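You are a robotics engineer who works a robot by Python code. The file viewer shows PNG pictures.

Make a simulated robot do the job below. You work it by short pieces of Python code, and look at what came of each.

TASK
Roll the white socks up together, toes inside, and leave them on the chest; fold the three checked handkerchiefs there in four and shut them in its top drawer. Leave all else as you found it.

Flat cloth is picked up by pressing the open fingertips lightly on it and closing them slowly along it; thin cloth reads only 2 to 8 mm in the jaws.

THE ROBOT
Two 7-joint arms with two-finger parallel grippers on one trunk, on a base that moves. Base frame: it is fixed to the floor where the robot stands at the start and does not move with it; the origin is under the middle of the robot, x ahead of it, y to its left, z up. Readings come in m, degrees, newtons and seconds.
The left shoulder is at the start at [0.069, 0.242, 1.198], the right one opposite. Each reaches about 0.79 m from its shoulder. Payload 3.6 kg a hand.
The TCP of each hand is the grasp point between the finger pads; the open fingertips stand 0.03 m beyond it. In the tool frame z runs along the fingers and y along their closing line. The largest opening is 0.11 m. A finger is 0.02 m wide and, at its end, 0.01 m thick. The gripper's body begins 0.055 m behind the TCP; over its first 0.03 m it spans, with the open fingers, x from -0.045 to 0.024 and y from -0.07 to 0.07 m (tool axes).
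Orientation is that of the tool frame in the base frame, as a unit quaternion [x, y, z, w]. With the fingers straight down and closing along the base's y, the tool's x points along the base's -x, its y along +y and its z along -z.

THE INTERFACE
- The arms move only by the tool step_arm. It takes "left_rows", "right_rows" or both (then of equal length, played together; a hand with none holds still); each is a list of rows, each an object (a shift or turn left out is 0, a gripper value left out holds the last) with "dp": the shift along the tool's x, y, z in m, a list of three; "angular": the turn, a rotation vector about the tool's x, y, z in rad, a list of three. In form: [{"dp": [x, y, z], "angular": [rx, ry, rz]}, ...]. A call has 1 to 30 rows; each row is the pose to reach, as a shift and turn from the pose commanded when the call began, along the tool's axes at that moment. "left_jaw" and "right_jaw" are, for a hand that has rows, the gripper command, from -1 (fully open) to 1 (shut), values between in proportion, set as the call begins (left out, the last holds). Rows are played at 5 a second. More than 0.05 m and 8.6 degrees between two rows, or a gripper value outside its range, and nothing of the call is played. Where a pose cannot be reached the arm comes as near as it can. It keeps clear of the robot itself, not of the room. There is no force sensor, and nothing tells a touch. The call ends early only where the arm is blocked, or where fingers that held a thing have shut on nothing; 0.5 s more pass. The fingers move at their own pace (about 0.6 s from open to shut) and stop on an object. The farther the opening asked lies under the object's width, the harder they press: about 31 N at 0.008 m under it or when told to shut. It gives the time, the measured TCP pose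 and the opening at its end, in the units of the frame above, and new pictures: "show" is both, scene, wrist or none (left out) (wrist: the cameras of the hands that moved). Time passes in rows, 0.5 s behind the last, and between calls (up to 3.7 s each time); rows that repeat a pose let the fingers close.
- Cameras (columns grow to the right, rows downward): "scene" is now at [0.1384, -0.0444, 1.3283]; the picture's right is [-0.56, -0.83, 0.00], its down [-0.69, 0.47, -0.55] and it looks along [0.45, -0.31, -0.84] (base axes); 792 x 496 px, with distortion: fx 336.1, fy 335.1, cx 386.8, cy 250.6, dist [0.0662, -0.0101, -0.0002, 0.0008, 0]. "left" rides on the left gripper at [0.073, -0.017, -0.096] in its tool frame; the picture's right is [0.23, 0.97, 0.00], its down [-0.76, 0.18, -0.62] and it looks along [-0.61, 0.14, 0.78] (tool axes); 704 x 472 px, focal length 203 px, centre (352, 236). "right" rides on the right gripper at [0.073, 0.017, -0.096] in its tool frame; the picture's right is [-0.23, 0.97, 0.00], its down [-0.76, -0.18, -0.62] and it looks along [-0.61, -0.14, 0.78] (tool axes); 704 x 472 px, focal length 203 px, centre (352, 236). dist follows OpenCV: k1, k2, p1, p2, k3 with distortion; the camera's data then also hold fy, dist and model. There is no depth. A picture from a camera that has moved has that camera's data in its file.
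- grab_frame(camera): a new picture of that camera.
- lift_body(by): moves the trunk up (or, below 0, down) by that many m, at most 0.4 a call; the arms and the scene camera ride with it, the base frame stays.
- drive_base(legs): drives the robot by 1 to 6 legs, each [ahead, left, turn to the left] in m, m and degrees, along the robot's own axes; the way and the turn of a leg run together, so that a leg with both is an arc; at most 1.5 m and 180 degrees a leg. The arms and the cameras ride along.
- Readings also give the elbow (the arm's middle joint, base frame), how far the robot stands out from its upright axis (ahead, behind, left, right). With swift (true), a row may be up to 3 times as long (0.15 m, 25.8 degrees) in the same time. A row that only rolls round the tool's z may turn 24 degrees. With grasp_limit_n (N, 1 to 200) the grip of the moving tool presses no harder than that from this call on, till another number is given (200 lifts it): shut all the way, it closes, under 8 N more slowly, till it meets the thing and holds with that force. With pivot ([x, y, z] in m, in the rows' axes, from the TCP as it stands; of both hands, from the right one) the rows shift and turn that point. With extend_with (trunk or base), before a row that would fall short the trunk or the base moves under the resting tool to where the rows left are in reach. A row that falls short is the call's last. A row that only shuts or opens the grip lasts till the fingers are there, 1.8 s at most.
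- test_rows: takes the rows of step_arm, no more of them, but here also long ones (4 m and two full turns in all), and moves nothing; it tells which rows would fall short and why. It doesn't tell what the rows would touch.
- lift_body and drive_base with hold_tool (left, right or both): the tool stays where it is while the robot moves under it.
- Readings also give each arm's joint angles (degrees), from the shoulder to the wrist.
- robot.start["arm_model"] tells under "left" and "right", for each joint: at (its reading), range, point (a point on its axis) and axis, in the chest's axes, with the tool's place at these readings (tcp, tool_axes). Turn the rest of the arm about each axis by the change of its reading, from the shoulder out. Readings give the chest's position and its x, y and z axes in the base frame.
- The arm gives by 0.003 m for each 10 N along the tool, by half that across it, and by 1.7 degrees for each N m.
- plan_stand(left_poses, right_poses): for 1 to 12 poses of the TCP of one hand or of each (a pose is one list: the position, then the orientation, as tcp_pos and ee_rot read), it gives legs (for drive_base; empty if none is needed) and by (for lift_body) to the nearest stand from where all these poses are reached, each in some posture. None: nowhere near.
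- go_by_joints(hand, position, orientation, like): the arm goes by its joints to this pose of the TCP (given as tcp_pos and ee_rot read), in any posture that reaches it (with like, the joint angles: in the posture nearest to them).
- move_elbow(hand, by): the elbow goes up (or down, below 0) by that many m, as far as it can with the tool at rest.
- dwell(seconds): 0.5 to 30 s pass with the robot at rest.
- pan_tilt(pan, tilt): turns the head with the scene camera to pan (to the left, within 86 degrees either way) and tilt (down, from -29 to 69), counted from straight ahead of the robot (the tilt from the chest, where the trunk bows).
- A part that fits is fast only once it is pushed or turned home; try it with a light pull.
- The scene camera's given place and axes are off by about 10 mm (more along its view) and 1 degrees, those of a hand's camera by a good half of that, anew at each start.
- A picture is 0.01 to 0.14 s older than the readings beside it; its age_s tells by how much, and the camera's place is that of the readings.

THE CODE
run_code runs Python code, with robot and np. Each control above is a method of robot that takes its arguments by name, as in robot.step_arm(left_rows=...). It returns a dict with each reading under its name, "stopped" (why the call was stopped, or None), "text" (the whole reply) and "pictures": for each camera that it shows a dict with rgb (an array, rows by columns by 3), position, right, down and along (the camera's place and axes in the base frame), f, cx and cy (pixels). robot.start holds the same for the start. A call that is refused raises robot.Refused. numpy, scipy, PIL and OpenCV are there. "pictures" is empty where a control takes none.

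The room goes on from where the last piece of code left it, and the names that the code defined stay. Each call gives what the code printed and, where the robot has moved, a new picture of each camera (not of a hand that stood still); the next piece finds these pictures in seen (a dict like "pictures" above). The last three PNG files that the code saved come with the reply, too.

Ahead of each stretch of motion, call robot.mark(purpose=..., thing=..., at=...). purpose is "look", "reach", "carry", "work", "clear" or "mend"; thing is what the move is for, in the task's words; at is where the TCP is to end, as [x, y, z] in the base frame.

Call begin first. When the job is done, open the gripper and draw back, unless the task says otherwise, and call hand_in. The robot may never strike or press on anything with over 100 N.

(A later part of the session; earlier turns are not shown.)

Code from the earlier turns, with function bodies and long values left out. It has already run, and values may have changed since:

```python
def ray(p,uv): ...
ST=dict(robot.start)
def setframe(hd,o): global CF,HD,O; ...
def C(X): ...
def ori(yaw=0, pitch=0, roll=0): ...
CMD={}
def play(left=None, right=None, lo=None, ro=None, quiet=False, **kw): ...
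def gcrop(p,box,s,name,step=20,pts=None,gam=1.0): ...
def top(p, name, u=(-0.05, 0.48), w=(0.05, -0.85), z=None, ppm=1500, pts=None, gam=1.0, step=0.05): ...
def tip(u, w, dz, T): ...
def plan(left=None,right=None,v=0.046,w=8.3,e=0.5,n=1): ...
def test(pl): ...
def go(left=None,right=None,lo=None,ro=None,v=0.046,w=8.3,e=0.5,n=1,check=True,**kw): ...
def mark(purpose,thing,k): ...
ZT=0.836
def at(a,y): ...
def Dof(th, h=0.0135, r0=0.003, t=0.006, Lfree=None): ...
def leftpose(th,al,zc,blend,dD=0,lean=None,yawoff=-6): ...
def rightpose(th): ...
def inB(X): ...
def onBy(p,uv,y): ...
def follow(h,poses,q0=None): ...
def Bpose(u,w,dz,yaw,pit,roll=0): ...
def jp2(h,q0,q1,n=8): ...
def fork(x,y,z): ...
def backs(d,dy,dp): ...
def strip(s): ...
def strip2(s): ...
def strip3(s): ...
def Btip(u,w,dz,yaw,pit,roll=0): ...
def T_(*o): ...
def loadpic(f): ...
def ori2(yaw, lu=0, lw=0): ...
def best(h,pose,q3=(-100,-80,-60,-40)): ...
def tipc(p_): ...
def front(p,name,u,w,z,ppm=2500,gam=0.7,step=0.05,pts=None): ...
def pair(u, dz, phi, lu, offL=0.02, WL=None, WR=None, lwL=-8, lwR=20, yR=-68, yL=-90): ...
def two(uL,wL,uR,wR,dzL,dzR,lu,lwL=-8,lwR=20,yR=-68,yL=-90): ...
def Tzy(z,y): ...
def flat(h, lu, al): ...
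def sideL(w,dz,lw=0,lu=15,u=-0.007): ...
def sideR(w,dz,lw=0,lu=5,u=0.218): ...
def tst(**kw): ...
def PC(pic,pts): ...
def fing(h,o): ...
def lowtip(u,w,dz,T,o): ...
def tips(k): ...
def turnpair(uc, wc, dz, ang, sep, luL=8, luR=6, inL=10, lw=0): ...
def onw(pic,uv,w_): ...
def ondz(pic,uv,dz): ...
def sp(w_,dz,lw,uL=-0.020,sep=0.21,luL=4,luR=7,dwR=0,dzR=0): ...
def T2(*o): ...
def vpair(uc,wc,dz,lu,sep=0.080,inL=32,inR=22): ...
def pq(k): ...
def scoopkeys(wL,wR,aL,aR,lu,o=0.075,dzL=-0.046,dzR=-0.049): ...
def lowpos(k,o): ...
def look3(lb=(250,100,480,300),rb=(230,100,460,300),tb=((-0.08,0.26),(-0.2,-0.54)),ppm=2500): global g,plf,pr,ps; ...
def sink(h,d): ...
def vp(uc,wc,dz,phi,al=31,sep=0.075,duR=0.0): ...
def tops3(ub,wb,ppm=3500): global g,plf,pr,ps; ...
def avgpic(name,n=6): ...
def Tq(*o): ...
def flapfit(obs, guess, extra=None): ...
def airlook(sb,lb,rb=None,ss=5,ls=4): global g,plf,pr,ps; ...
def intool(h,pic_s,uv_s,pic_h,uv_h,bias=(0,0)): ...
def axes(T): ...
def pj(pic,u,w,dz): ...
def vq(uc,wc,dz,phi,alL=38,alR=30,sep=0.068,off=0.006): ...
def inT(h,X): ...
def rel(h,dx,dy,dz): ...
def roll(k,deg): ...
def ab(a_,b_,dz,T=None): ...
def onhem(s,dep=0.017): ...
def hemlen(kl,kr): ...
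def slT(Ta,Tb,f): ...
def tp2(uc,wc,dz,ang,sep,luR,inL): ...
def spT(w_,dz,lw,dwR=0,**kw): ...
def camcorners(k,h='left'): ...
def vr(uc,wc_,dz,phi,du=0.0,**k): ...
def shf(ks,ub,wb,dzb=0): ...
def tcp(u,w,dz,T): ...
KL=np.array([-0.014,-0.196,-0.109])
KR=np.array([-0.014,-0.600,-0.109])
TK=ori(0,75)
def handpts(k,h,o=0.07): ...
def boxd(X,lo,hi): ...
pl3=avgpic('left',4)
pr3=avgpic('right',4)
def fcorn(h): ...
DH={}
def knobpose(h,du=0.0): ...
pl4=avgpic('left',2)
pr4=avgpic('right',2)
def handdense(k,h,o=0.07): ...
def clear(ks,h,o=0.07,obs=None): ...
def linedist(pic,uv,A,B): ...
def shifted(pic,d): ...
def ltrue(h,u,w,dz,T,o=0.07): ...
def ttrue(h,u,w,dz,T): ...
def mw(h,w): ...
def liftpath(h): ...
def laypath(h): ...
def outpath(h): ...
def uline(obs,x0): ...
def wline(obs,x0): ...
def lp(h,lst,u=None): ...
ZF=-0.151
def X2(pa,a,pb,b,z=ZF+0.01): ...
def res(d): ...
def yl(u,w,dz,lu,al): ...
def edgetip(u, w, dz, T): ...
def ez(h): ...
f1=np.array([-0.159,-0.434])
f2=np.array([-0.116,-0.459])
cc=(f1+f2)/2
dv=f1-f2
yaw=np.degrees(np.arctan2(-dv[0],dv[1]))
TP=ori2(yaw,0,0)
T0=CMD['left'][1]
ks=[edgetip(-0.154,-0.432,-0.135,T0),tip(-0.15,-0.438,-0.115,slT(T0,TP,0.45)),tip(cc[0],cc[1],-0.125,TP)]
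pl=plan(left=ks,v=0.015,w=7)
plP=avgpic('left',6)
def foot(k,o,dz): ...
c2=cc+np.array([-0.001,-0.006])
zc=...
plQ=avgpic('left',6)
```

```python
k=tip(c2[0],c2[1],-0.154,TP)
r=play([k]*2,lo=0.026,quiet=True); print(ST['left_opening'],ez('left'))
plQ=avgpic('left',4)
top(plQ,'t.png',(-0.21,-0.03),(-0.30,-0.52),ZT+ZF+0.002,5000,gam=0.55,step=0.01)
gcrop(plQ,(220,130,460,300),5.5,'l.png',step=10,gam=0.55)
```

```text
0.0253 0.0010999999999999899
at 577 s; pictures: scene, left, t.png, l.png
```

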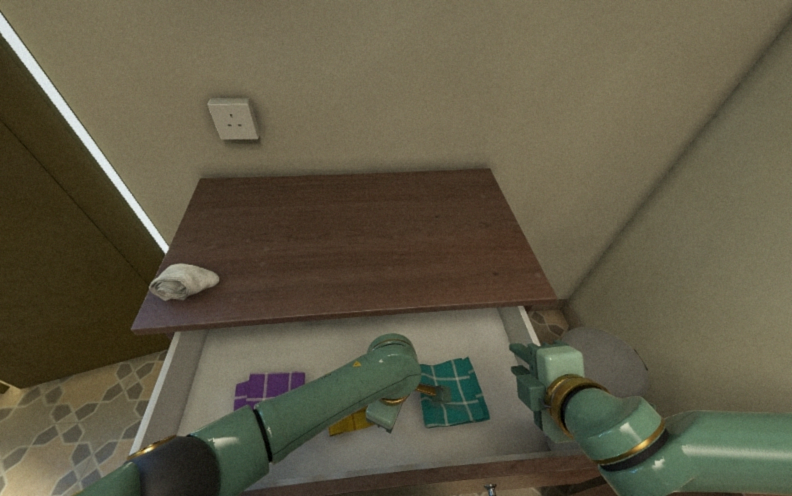

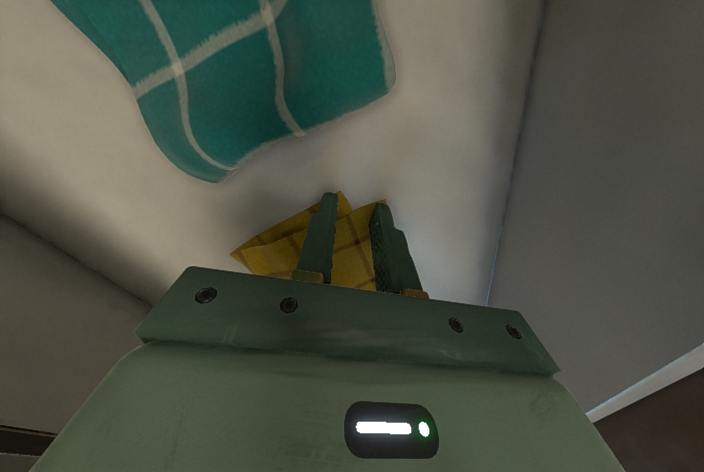

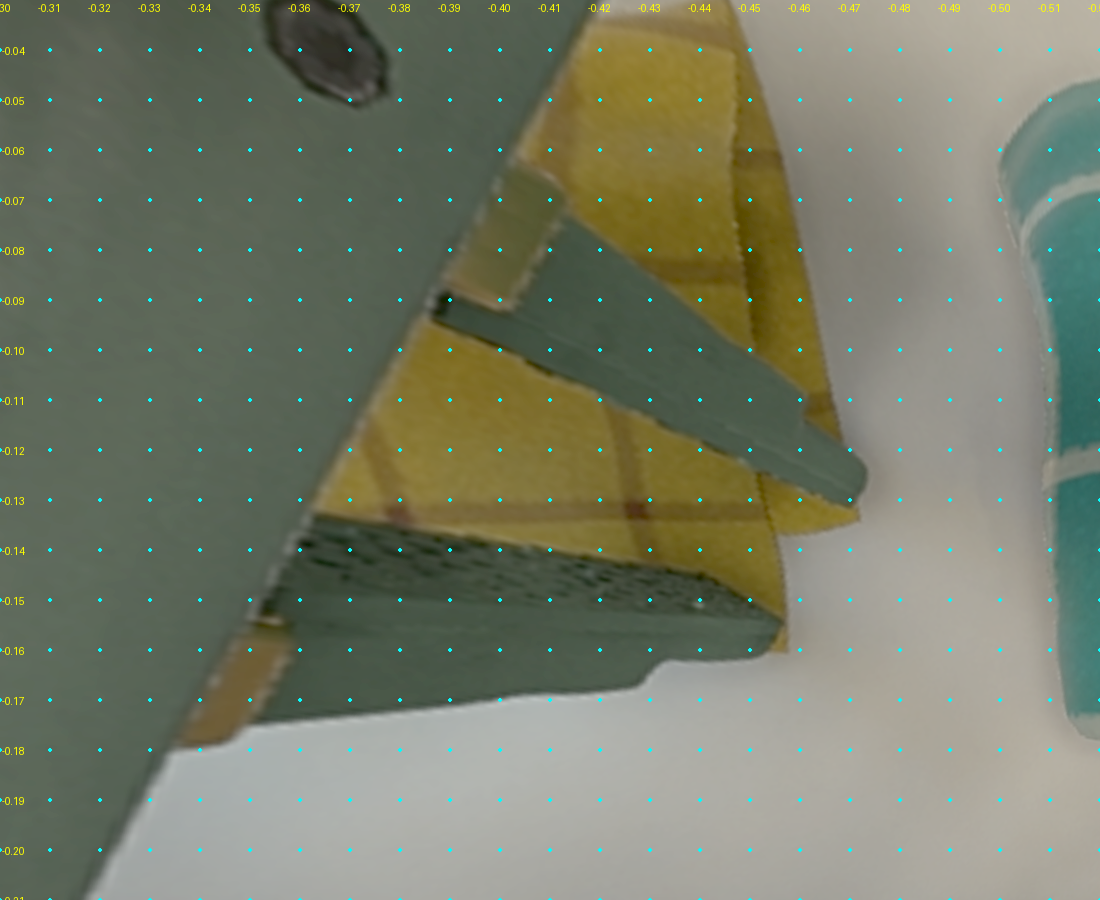

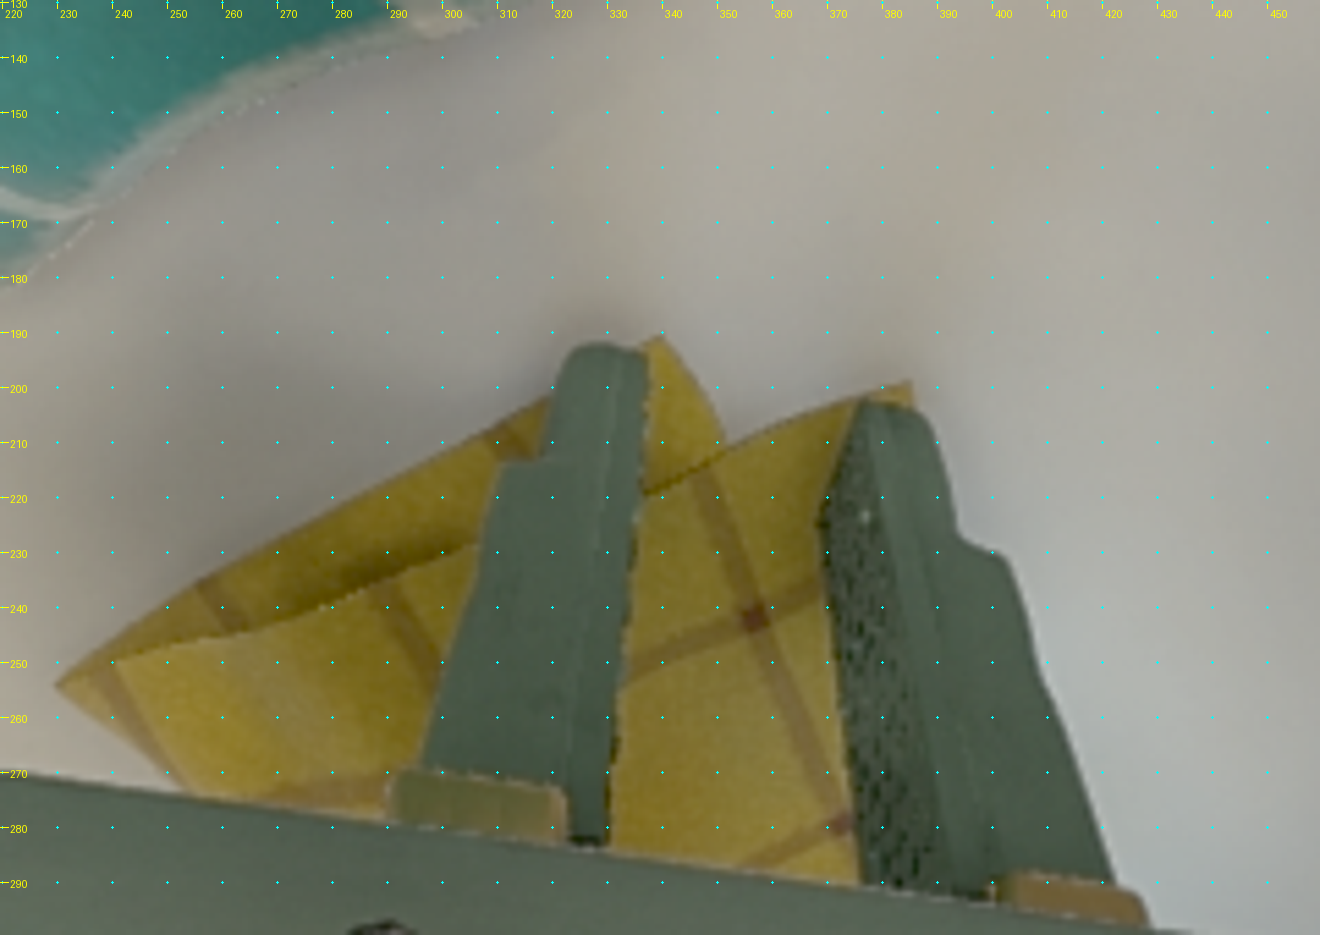

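```python
dn_=-dv/np.linalg.norm(dv)
c3=c2+dn_*0.006
k=tip(c3[0],c3[1],-0.154,TP)
pl=plan(left=[k],v=0.003)
r=play(pl['left'],lo=0.013,quiet=True); print(ST['left_opening'],ez('left'))
plQ=avgpic('left',4); psQ=avgpic('scene',4)
top(plQ,'t.png',(-0.21,-0.03),(-0.30,-0.52),ZT+ZF+0.002,5000,gam=0.55,step=0.01)
gcrop(plQ,(220,130,460,300),5.5,'l.png',step=10,gam=0.55)
gcrop(psQ,(290,330,450,460),6,'s.png',step=10,gam=0.6)
```

```text
0.0127 0.0013000000000000789
at 577 s; pictures: scene, left, t.png, l.png, s.png
```

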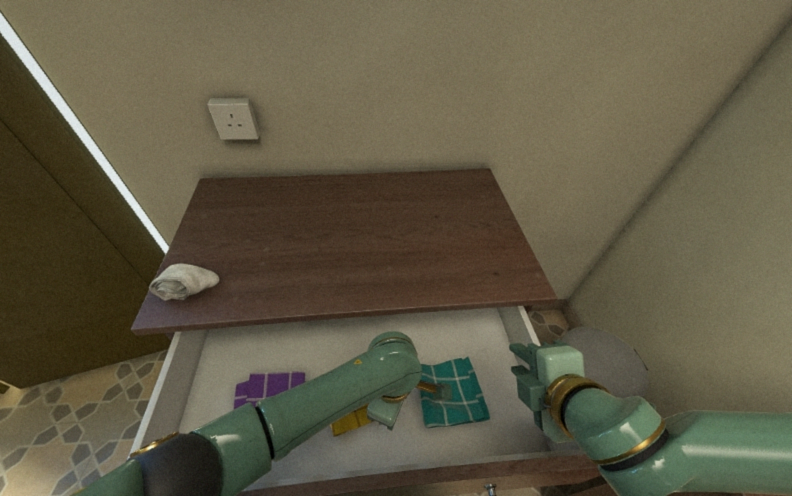

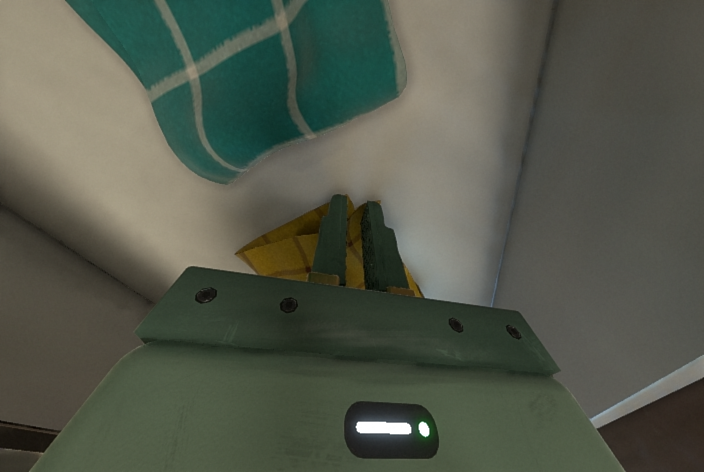

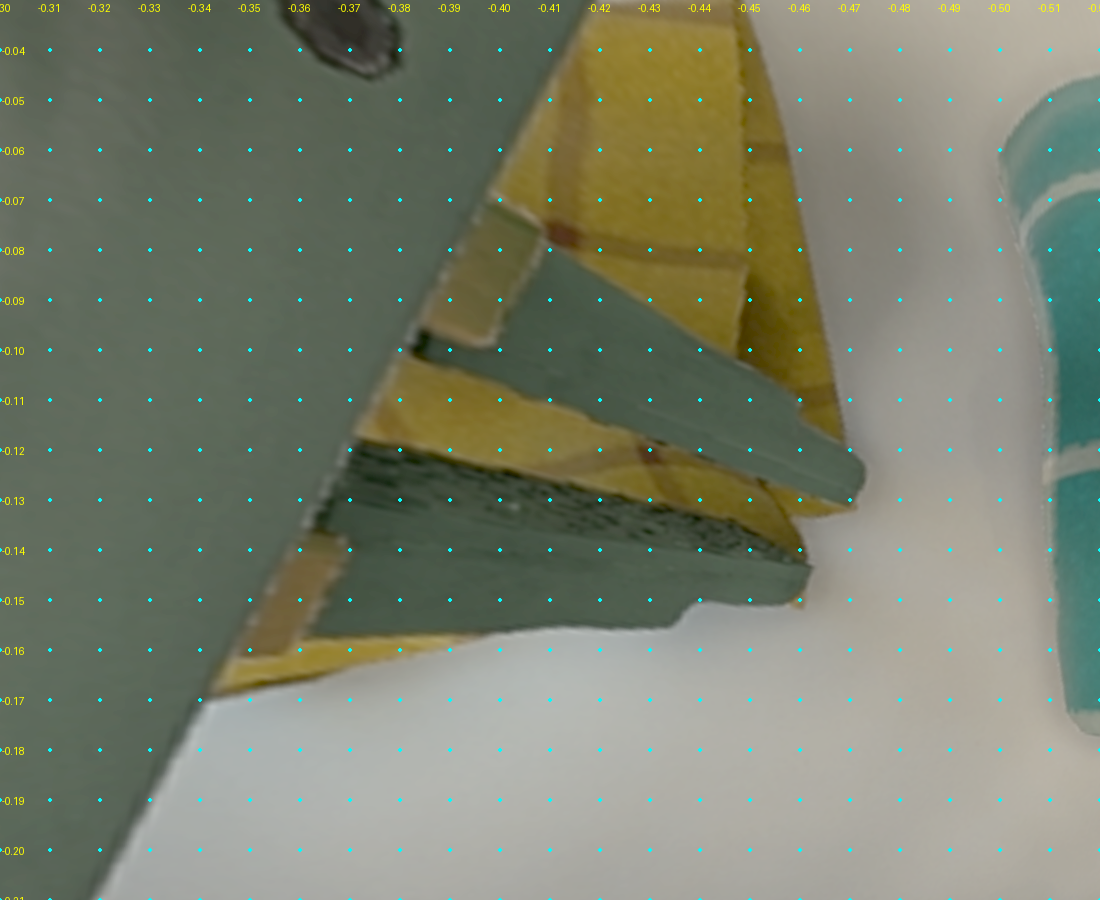

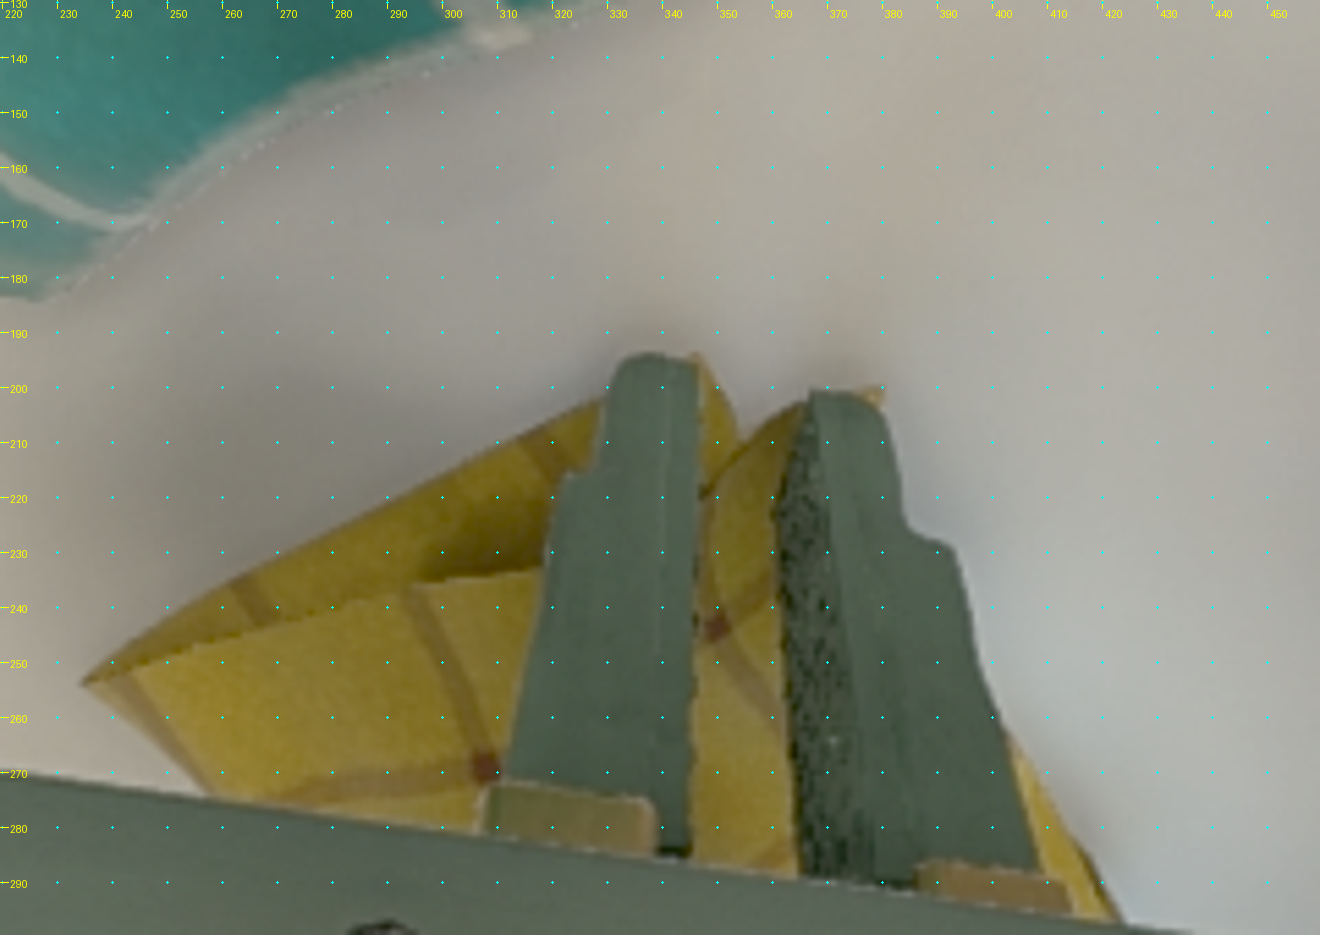

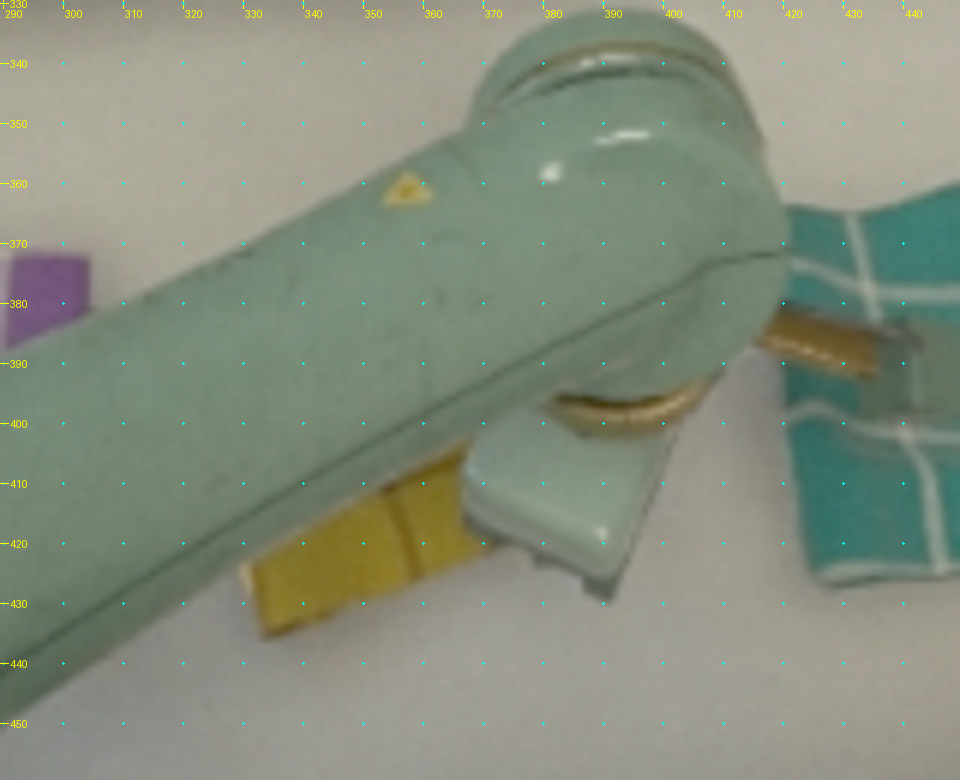

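```python
ks=[tip(c3[0],c3[1],-0.135,TP),tip(c3[0]+0.003,c3[1]+0.005,-0.10,ori2(52,0,-2))]
mark('clear','yellow handkerchief',ks[-1])
r=go(left=ks,v=0.012,w=5)
plR=avgpic('left',6); psR=avgpic('scene',4)
top(plR,'t.png',(-0.21,-0.01),(-0.28,-0.52),ZT+ZF+0.003,5000,gam=0.55,step=0.01)
gcrop(plR,(220,110,460,300),5,'l.png',step=10,gam=0.55)
```

```text
left err [ 0.0008 -0.0004 -0.0001] deg 0.2
left C [-0.1295 -0.4499  0.7659] z [ 0.   -0.04 -1.  ] y [-0.79  0.62 -0.02] open 0.0126 q [  38   -1  -71   72   63 -101  148]
t 579.0 chest [-0.0349, -0.3177, 1.2598]
at 579 s; pictures: scene, left, t.png, l.png
```

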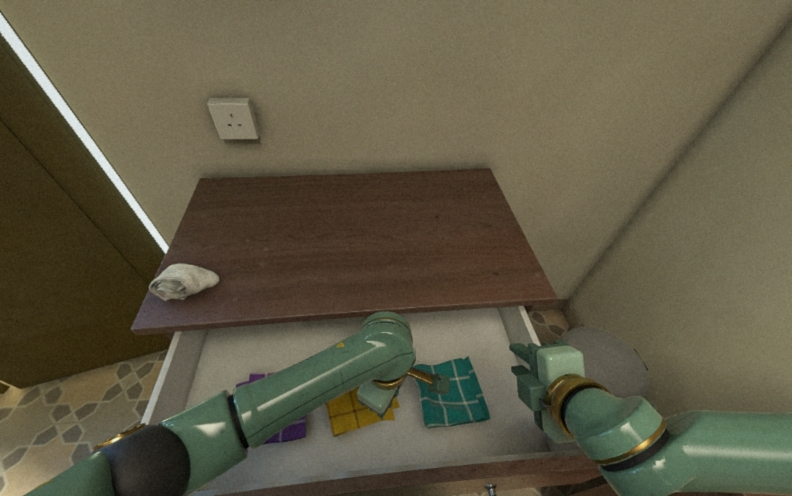

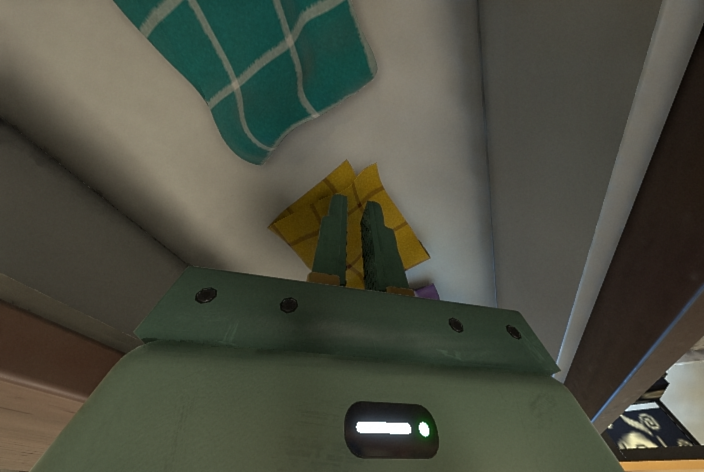

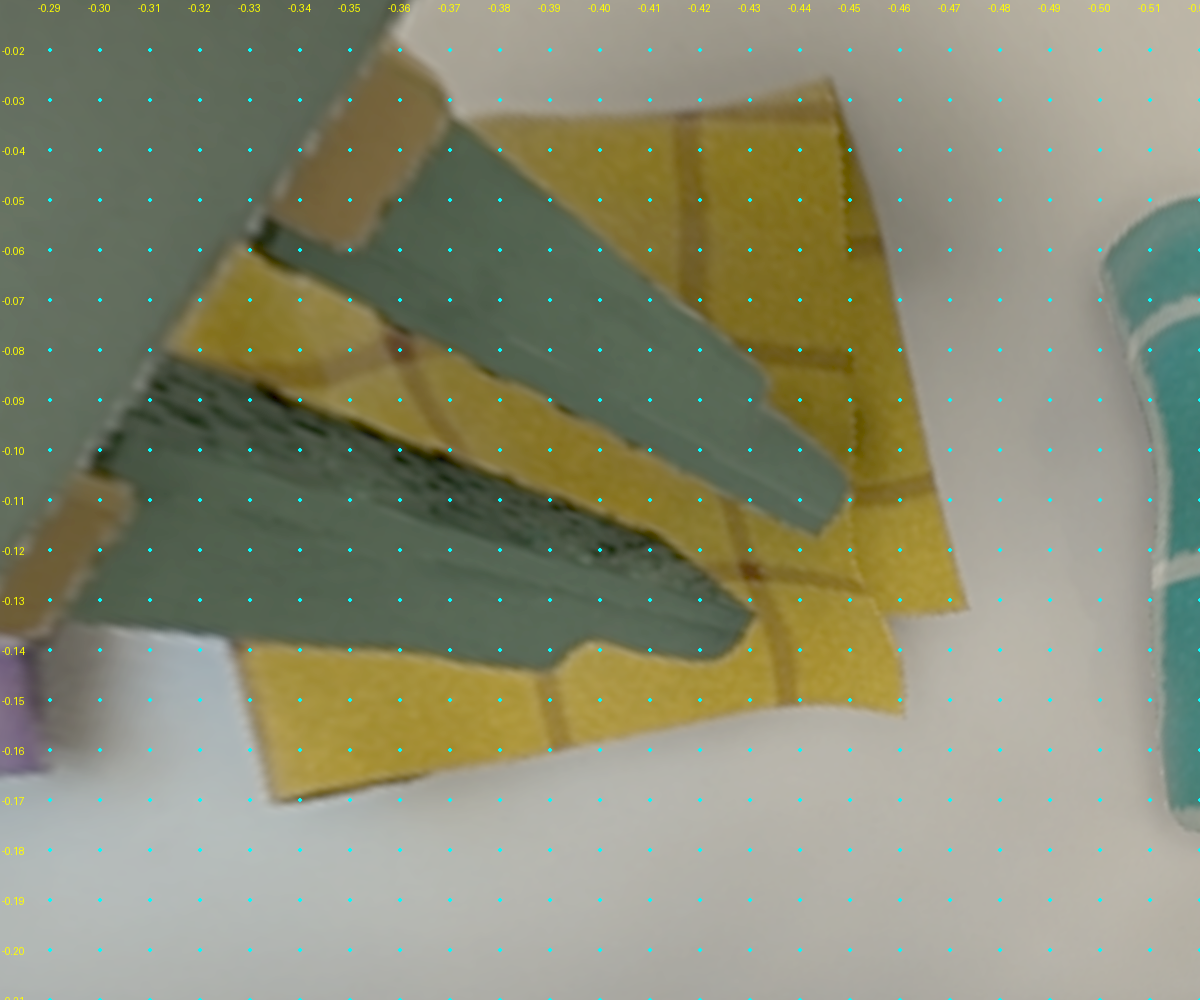

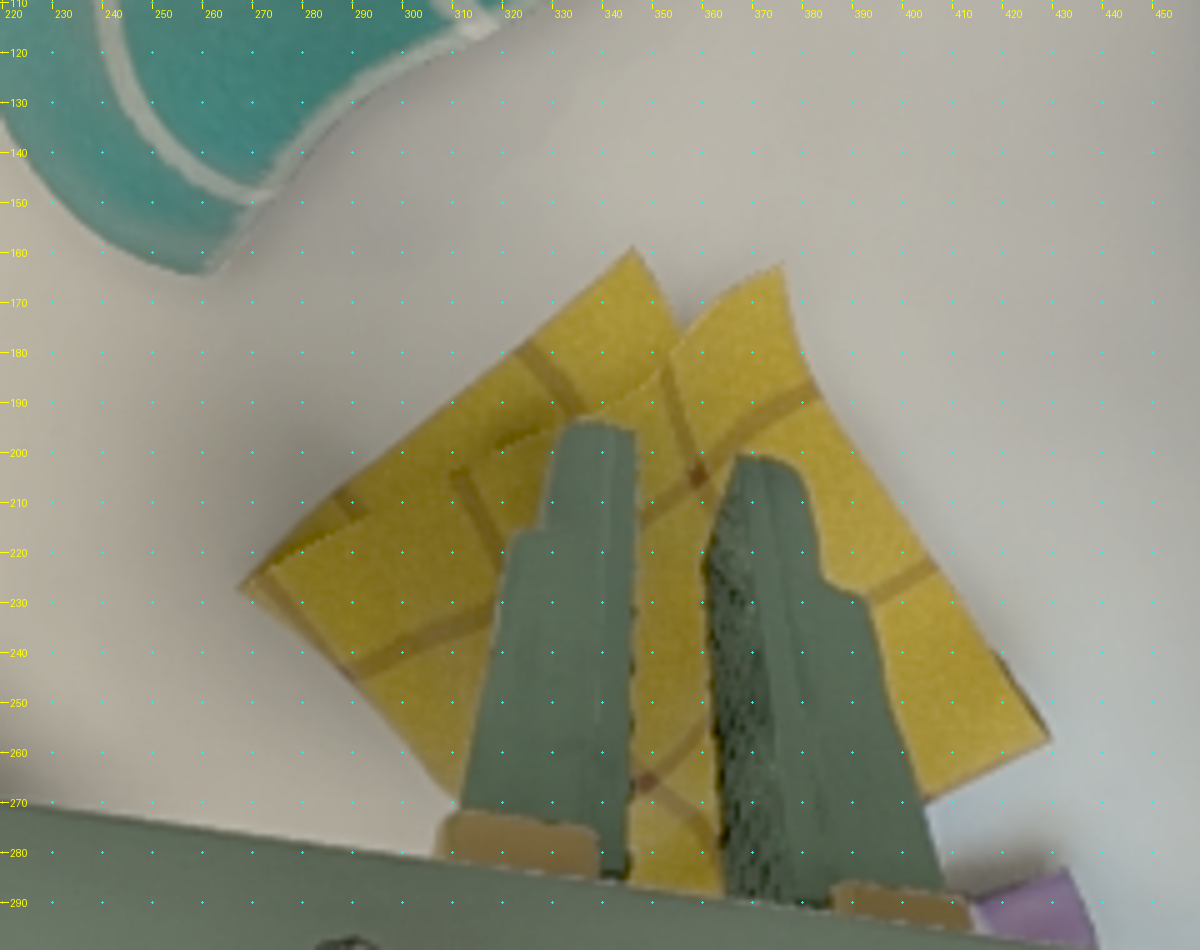

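```python
def preknob(h,back=0.055): return knobpose(h,-0.286-back)
kL=[tip(-0.13,-0.41,-0.02,ori2(32,3,-8)),tip(-0.16,-0.29,0.05,ori(0,25)),tip(-0.25,-0.215,0.065,ori(-12,55)),tip(-0.325,-0.205,0.0,ori(-6,70)),tip(-0.335,-0.207,-0.07,TK),preknob('left')]
T0=CMD['right'][1]
kR=[tip(-0.20,-0.635,0.065,slT(T0,ori(10,65),0.45)),tip(-0.28,-0.612,0.055,slT(T0,ori(10,65),0.9)),tip(-0.325,-0.602,0.0,ori(5,72)),tip(-0.33,-0.60,-0.06,TK),preknob('right')]
pl=plan(left=kL,right=kR,v=0.04,w=8); print(len(pl['left']),test(pl))
for h in pl: print(h,clear(pl[h],h,0.07), tips(pl[h][-1]))
ext={h:pl[h]+[knobpose(h,d) for d in (-0.286,-0.2,-0.1,0.0)] for h in pl}; print(test(ext))
```

```text
24 left hand would fall short: row 13, 14, 15, 16, 17, 18, 19, 20, 21, 22, 23, 24 (row 13: joint 4 at its end (1 is at the shoulder); short by 0.005 m and 1.0 degrees; another posture of the arm reaches the last pose; with extend_with the robot looks for a place from which the rows are in reach)
right hand would fall short: row 8, 9, 10, 11 (row 8: joint 4 at its end (1 is at the shoulder); short by 0.011 m and 5.0 degrees; another posture of the arm reaches the last pose; with extend_with the robot looks for a place from which the rows are in reach)
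left {'panel': (0.05, 19), 'wl': (0.124, 18), 'wr': (0.215, 0), 'slab': (0.062, 0), 'floor': (0.062, 0)} [-0.3357 -0.2074 -0.1144]
right {'panel': (0.048, 19), 'wl': (0.494, 21), 'wr': (0.09, 0), 'slab': (0.127, 0), 'floor': (0.083, 23)} [-0.3316 -0.6003 -0.1029]
left hand would fall short: row 13, 14, 15, 16, 17, 18, 19, 20, 21, 22, 23, 24 (row 13: joint 4 at its end (1 is at the shoulder); short by 0.005 m and 1.0 degrees; another posture of the arm reaches the last pose; with extend_with the robot looks for a place from which the rows are in reach)
right hand would fall short: row 8, 9, 10, 11 (row 8: joint 4 at its end (1 is at the shoulder); short by 0.011 m and 5.0 degrees; another posture of the arm reaches the last pose; with extend_with the robot looks for a place from which the rows are in reach)
at 579 s; pictures: scene
```

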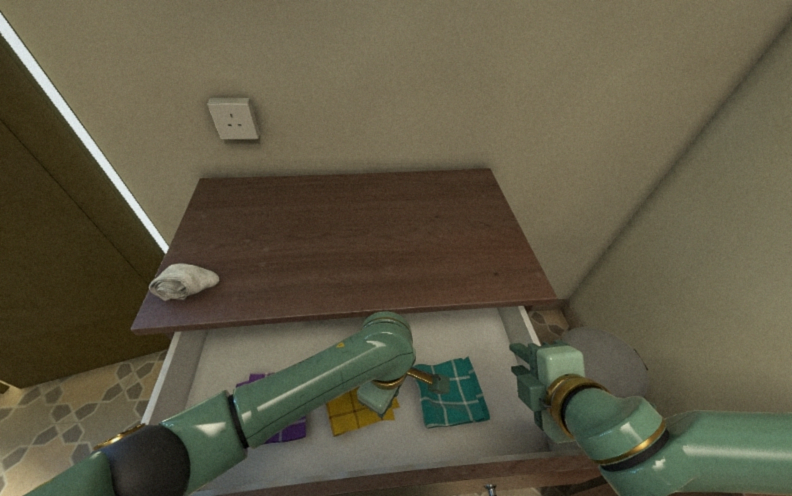

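```python
kL=[tip(-0.13,-0.41,-0.03,ori2(32,6,-8)),tip(-0.15,-0.30,0.01,ori(-3,35)),tip(-0.225,-0.22,0.022,ori(-12,63)),tip(-0.31,-0.205,0.008,ori(-7,75)),tip(-0.335,-0.207,-0.06,TK),preknob('left')]
kR=[tip(-0.17,-0.64,0.03,slT(T0,ori(10,70),0.45)),tip(-0.24,-0.62,0.026,slT(T0,ori(10,70),0.92)),tip(-0.31,-0.602,0.015,ori(5,75)),tip(-0.331,-0.60,-0.05,TK),preknob('right')]
pl=plan(left=kL,right=kR,v=0.04,w=8); print(len(pl['left']),test(pl))
for h in pl: print(h,clear(pl[h],h,0.07))
ext={h:pl[h]+[knobpose(h,d) for d in (-0.286,-0.2,-0.1,0.0)] for h in pl}; print(test(ext))
```

```text
24 every row is in reach
left {'panel': (0.031, 17), 'wl': (0.115, 16), 'wr': (0.215, 0), 'slab': (0.063, 0), 'floor': (0.061, 0)}
right {'panel': (0.034, 14), 'wl': (0.495, 22), 'wr': (0.078, 9), 'slab': (0.123, 0), 'floor': (0.083, 23)}
every row is in reach
at 579 s; pictures: scene
```

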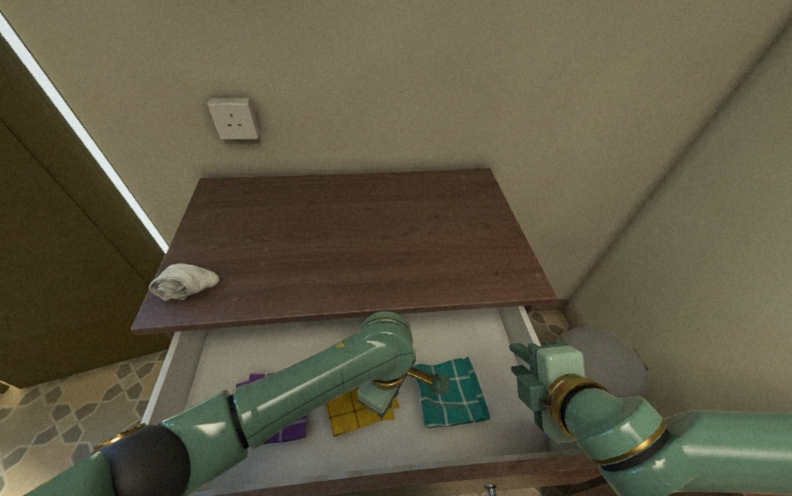

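```python
mark('reach','top drawer knobs',knobpose('left',-0.286))
r=play(pl['left'],pl['right'],lo=0.07,ro=0.07)
print(C(ST['left_elbow']),C(ST['right_elbow']))
psS=avgpic('scene',8); plS=avgpic('left',3); prS=avgpic('right',3)
top(psS,'t.png',(-0.24,0.03),(-0.08,-0.70),ZT+ZF+0.008,2500,gam=0.65,step=0.02)
KL2=KL+[-0.286,0,0]; KR2=KR+[-0.286,0,0]
gcrop(plS,(260,120,450,280),5,'l.png',step=10,gam=0.7,pts=[pj(plS,*KL2)[0]])
gcrop(prS,(270,120,460,280),5,'r.png',step=10,gam=0.7,pts=[pj(prS,*KR2)[0]])
```

```text
left err [ 0.0002  0.0001 -0.0006] deg 0.3
right err [-0.0001  0.     -0.0002] deg 0.2
left C [-0.3645 -0.2073  0.7288] z [ 0.97 -0.   -0.25] y [ 0.  1. -0.] open 0.0701 q [  -3   33  -96   81  -48 -112  169]
right C [-0.3607 -0.6003  0.7407] z [ 0.97  0.   -0.26] y [-0.  1.  0.] open 0.0699 q [  -8   36  -89   85  -55 -106  164]
t 584.3 chest [-0.0354, -0.3173, 1.2603]
[-0.4856 -0.0143  0.9841] [-0.5031 -0.8     0.9949]
at 584 s; pictures: scene, right, left, t.png, l.png, r.png
```

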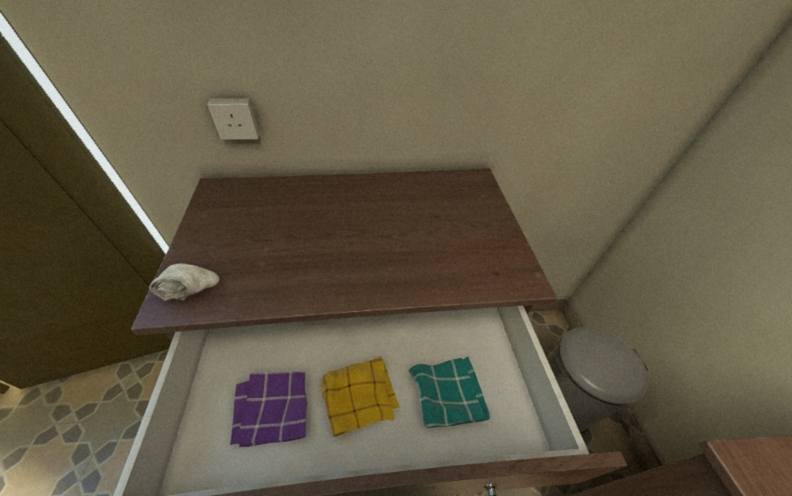

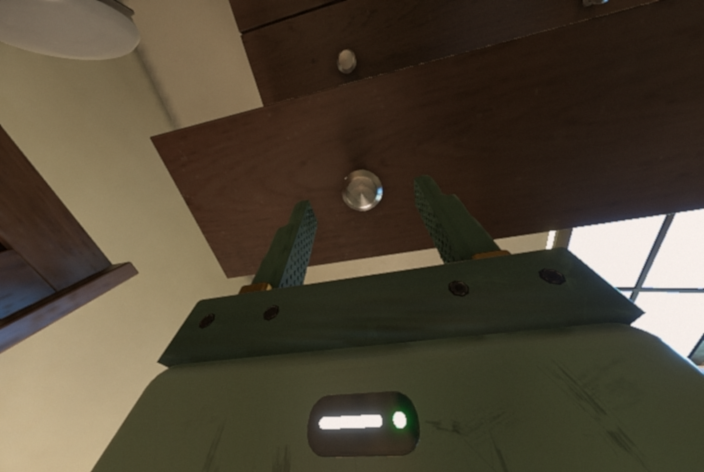

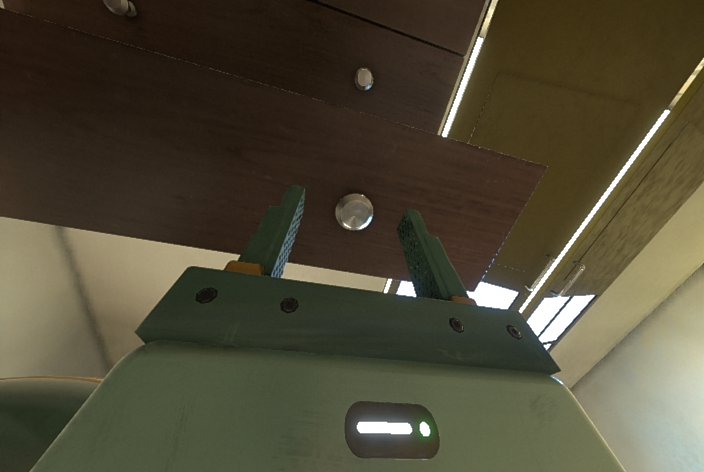

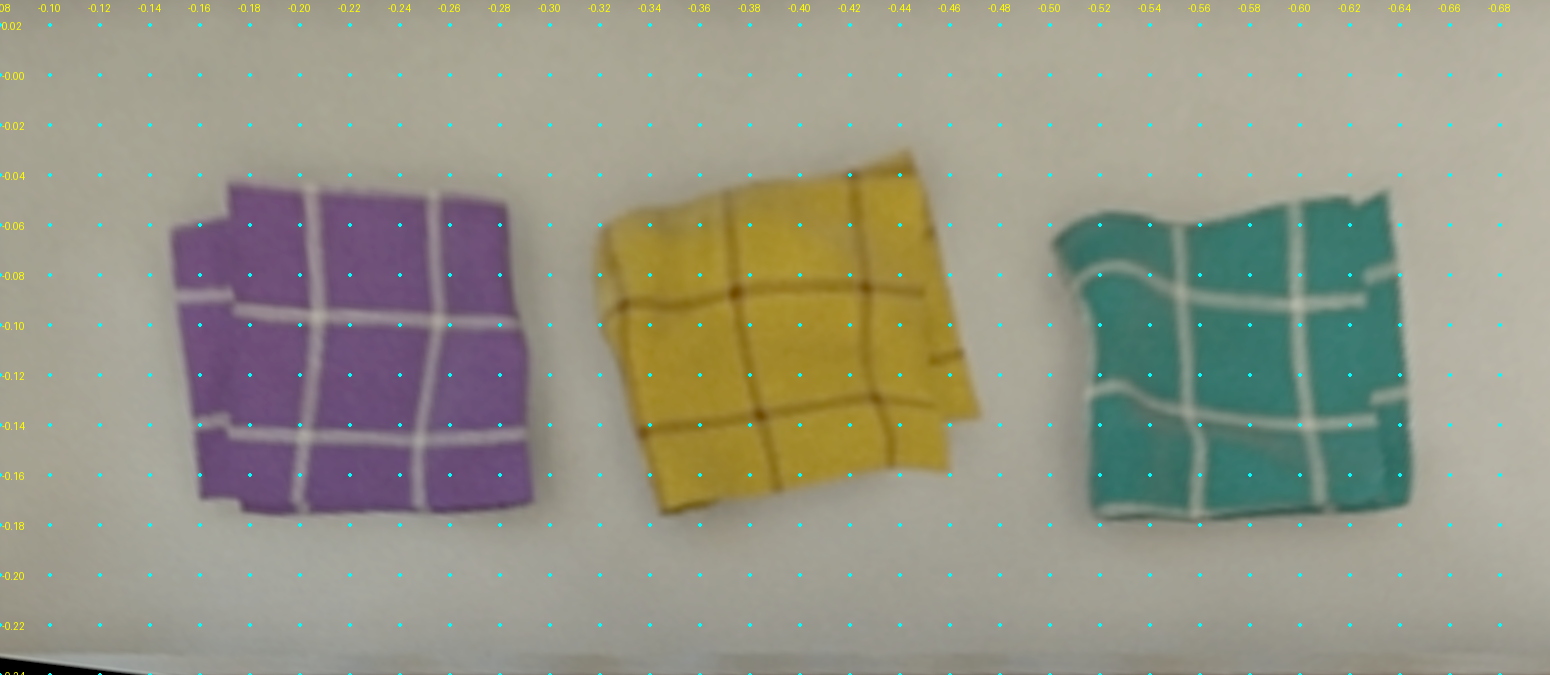

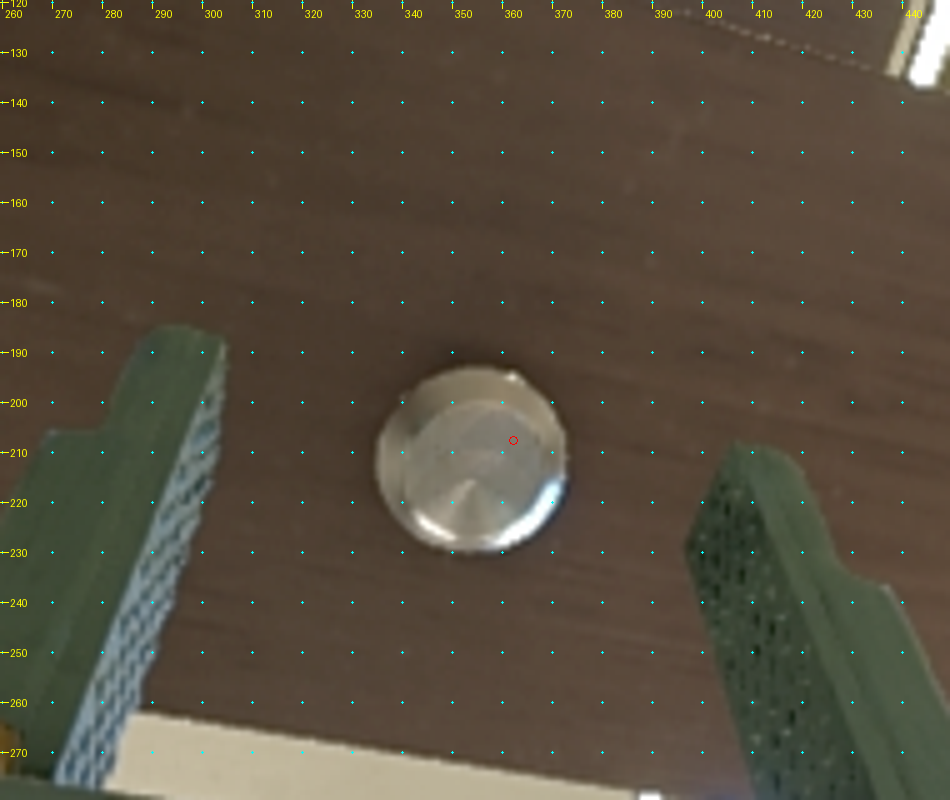

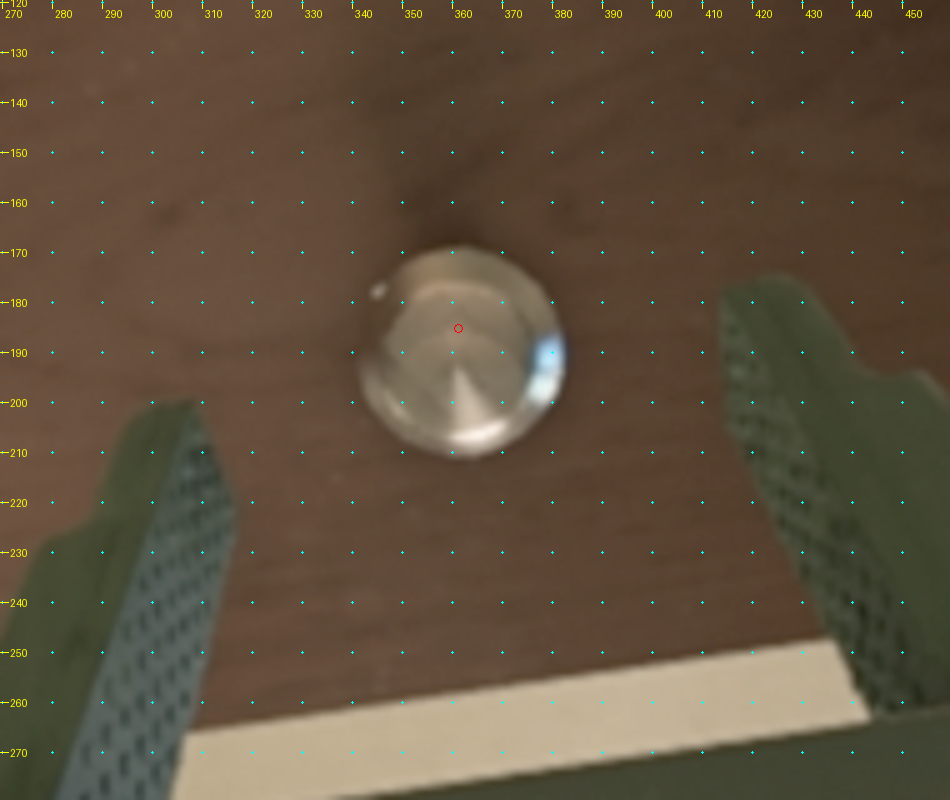

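```python
KN={}
for h,pic,uv,dpx in (('left',plS,(354,211.3),38.3),('right',prS,(362,189.8),41.3)):
    d=np.ravel(ray(pic,uv)); d/=np.linalg.norm(d); ca=d@pic['along']
    dist=0.0352*pic['f']/dpx/ca
    X=pic['position']+d*dist; KN[h]=C(X)-[0,0,ZT]; print(h,dist.round(4),KN[h].round(4),'expected',((KL if h=='left' else KR)+[-0.286,0,0]-DH[h]).round(4))
for h,pic,uv,dpx in (('left',pl4,(353.7,228.5),53),('right',pr4,(364,216.5),55.5),('left',pl3,(338,186),39.5),('right',pr3,(363.3,194),38.3)):
    d=np.ravel(ray(pic,uv)); d/=np.linalg.norm(d); ca=d@pic['along']
    X=pic['position']+d*0.0352*pic['f']/dpx/ca; print('before',h,(C(X)-[0,0,ZT]).round(4),((KL if h=='left' else KR)-DH[h]).round(4))
```

```text
left 0.1878 [-0.2946 -0.2017 -0.1027] expected [-0.2997 -0.2074 -0.1096]
right 0.1775 [-0.2931 -0.6004 -0.1038] expected [-0.2956 -0.6003 -0.0981]
before left [-0.0086 -0.2059 -0.1068] [-0.0137 -0.2074 -0.1096]
before right [-0.0032 -0.6    -0.0973] [-0.0096 -0.6003 -0.0981]
before left [-0.0133 -0.2086 -0.1099] [-0.0137 -0.2074 -0.1096]
before right [-0.007  -0.6005 -0.0976] [-0.0096 -0.6003 -0.0981]
at 584 s; pictures: none, as the robot has not moved
```

```python
def pushp(h,u): return tip(u,KN[h][1],KN[h][2]-0.005,TK)
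p1=plan(left=[pushp('left',-0.31),pushp('left',-0.272)],right=[pushp('right',-0.31),pushp('right',-0.272)],v=0.014)
def lin(h,us): return [pushp(h,u) for u in us]
us=list(np.cumsum([0.006,0.010,0.015]+[0.02]*10+[0.015,0.011,0.007,0.003])-0.272); print(us[-1])
L=p1['left'][:-1]+[pushp('left',-0.272)]+lin('left',us); Rr=p1['right'][:-1]+[pushp('right',-0.272)]+lin('right',us)
t=test({'left':L+lin('left',[0.02]),'right':Rr+lin('right',[0.02])}); print(len(L),t); assert t.startswith('every row')
mark('work','top drawer',pushp('left',0.013))
r=play(L,Rr)
psT=avgpic('scene',5); plT=avgpic('left',3); prT=avgpic('right',3)
gcrop(psT,(110,240,590,430),3.2,'s.png',step=20,gam=0.7)
```

```text
-0.00500000000000006
23 every row is in reach
left err [-0.0038  0.0001 -0.0007] deg 0.4
right err [-0.0046  0.0013 -0.0012] deg 0.6
left C [-0.0378 -0.2016  0.7354] z [ 0.97  0.01 -0.26] y [-0.  1.  0.] open 0.0701 q [ 33  29 -94  70 -37 -75 153]
right C [-0.0386 -0.5991  0.7338] z [ 0.97  0.01 -0.26] y [-0.01  1.   -0.  ] open 0.0701 q [ 28  29 -87  70 -44 -69 150]
t 589.2 chest [-0.0365, -0.3168, 1.2603]
at 589 s; pictures: scene, right, left, s.png
```

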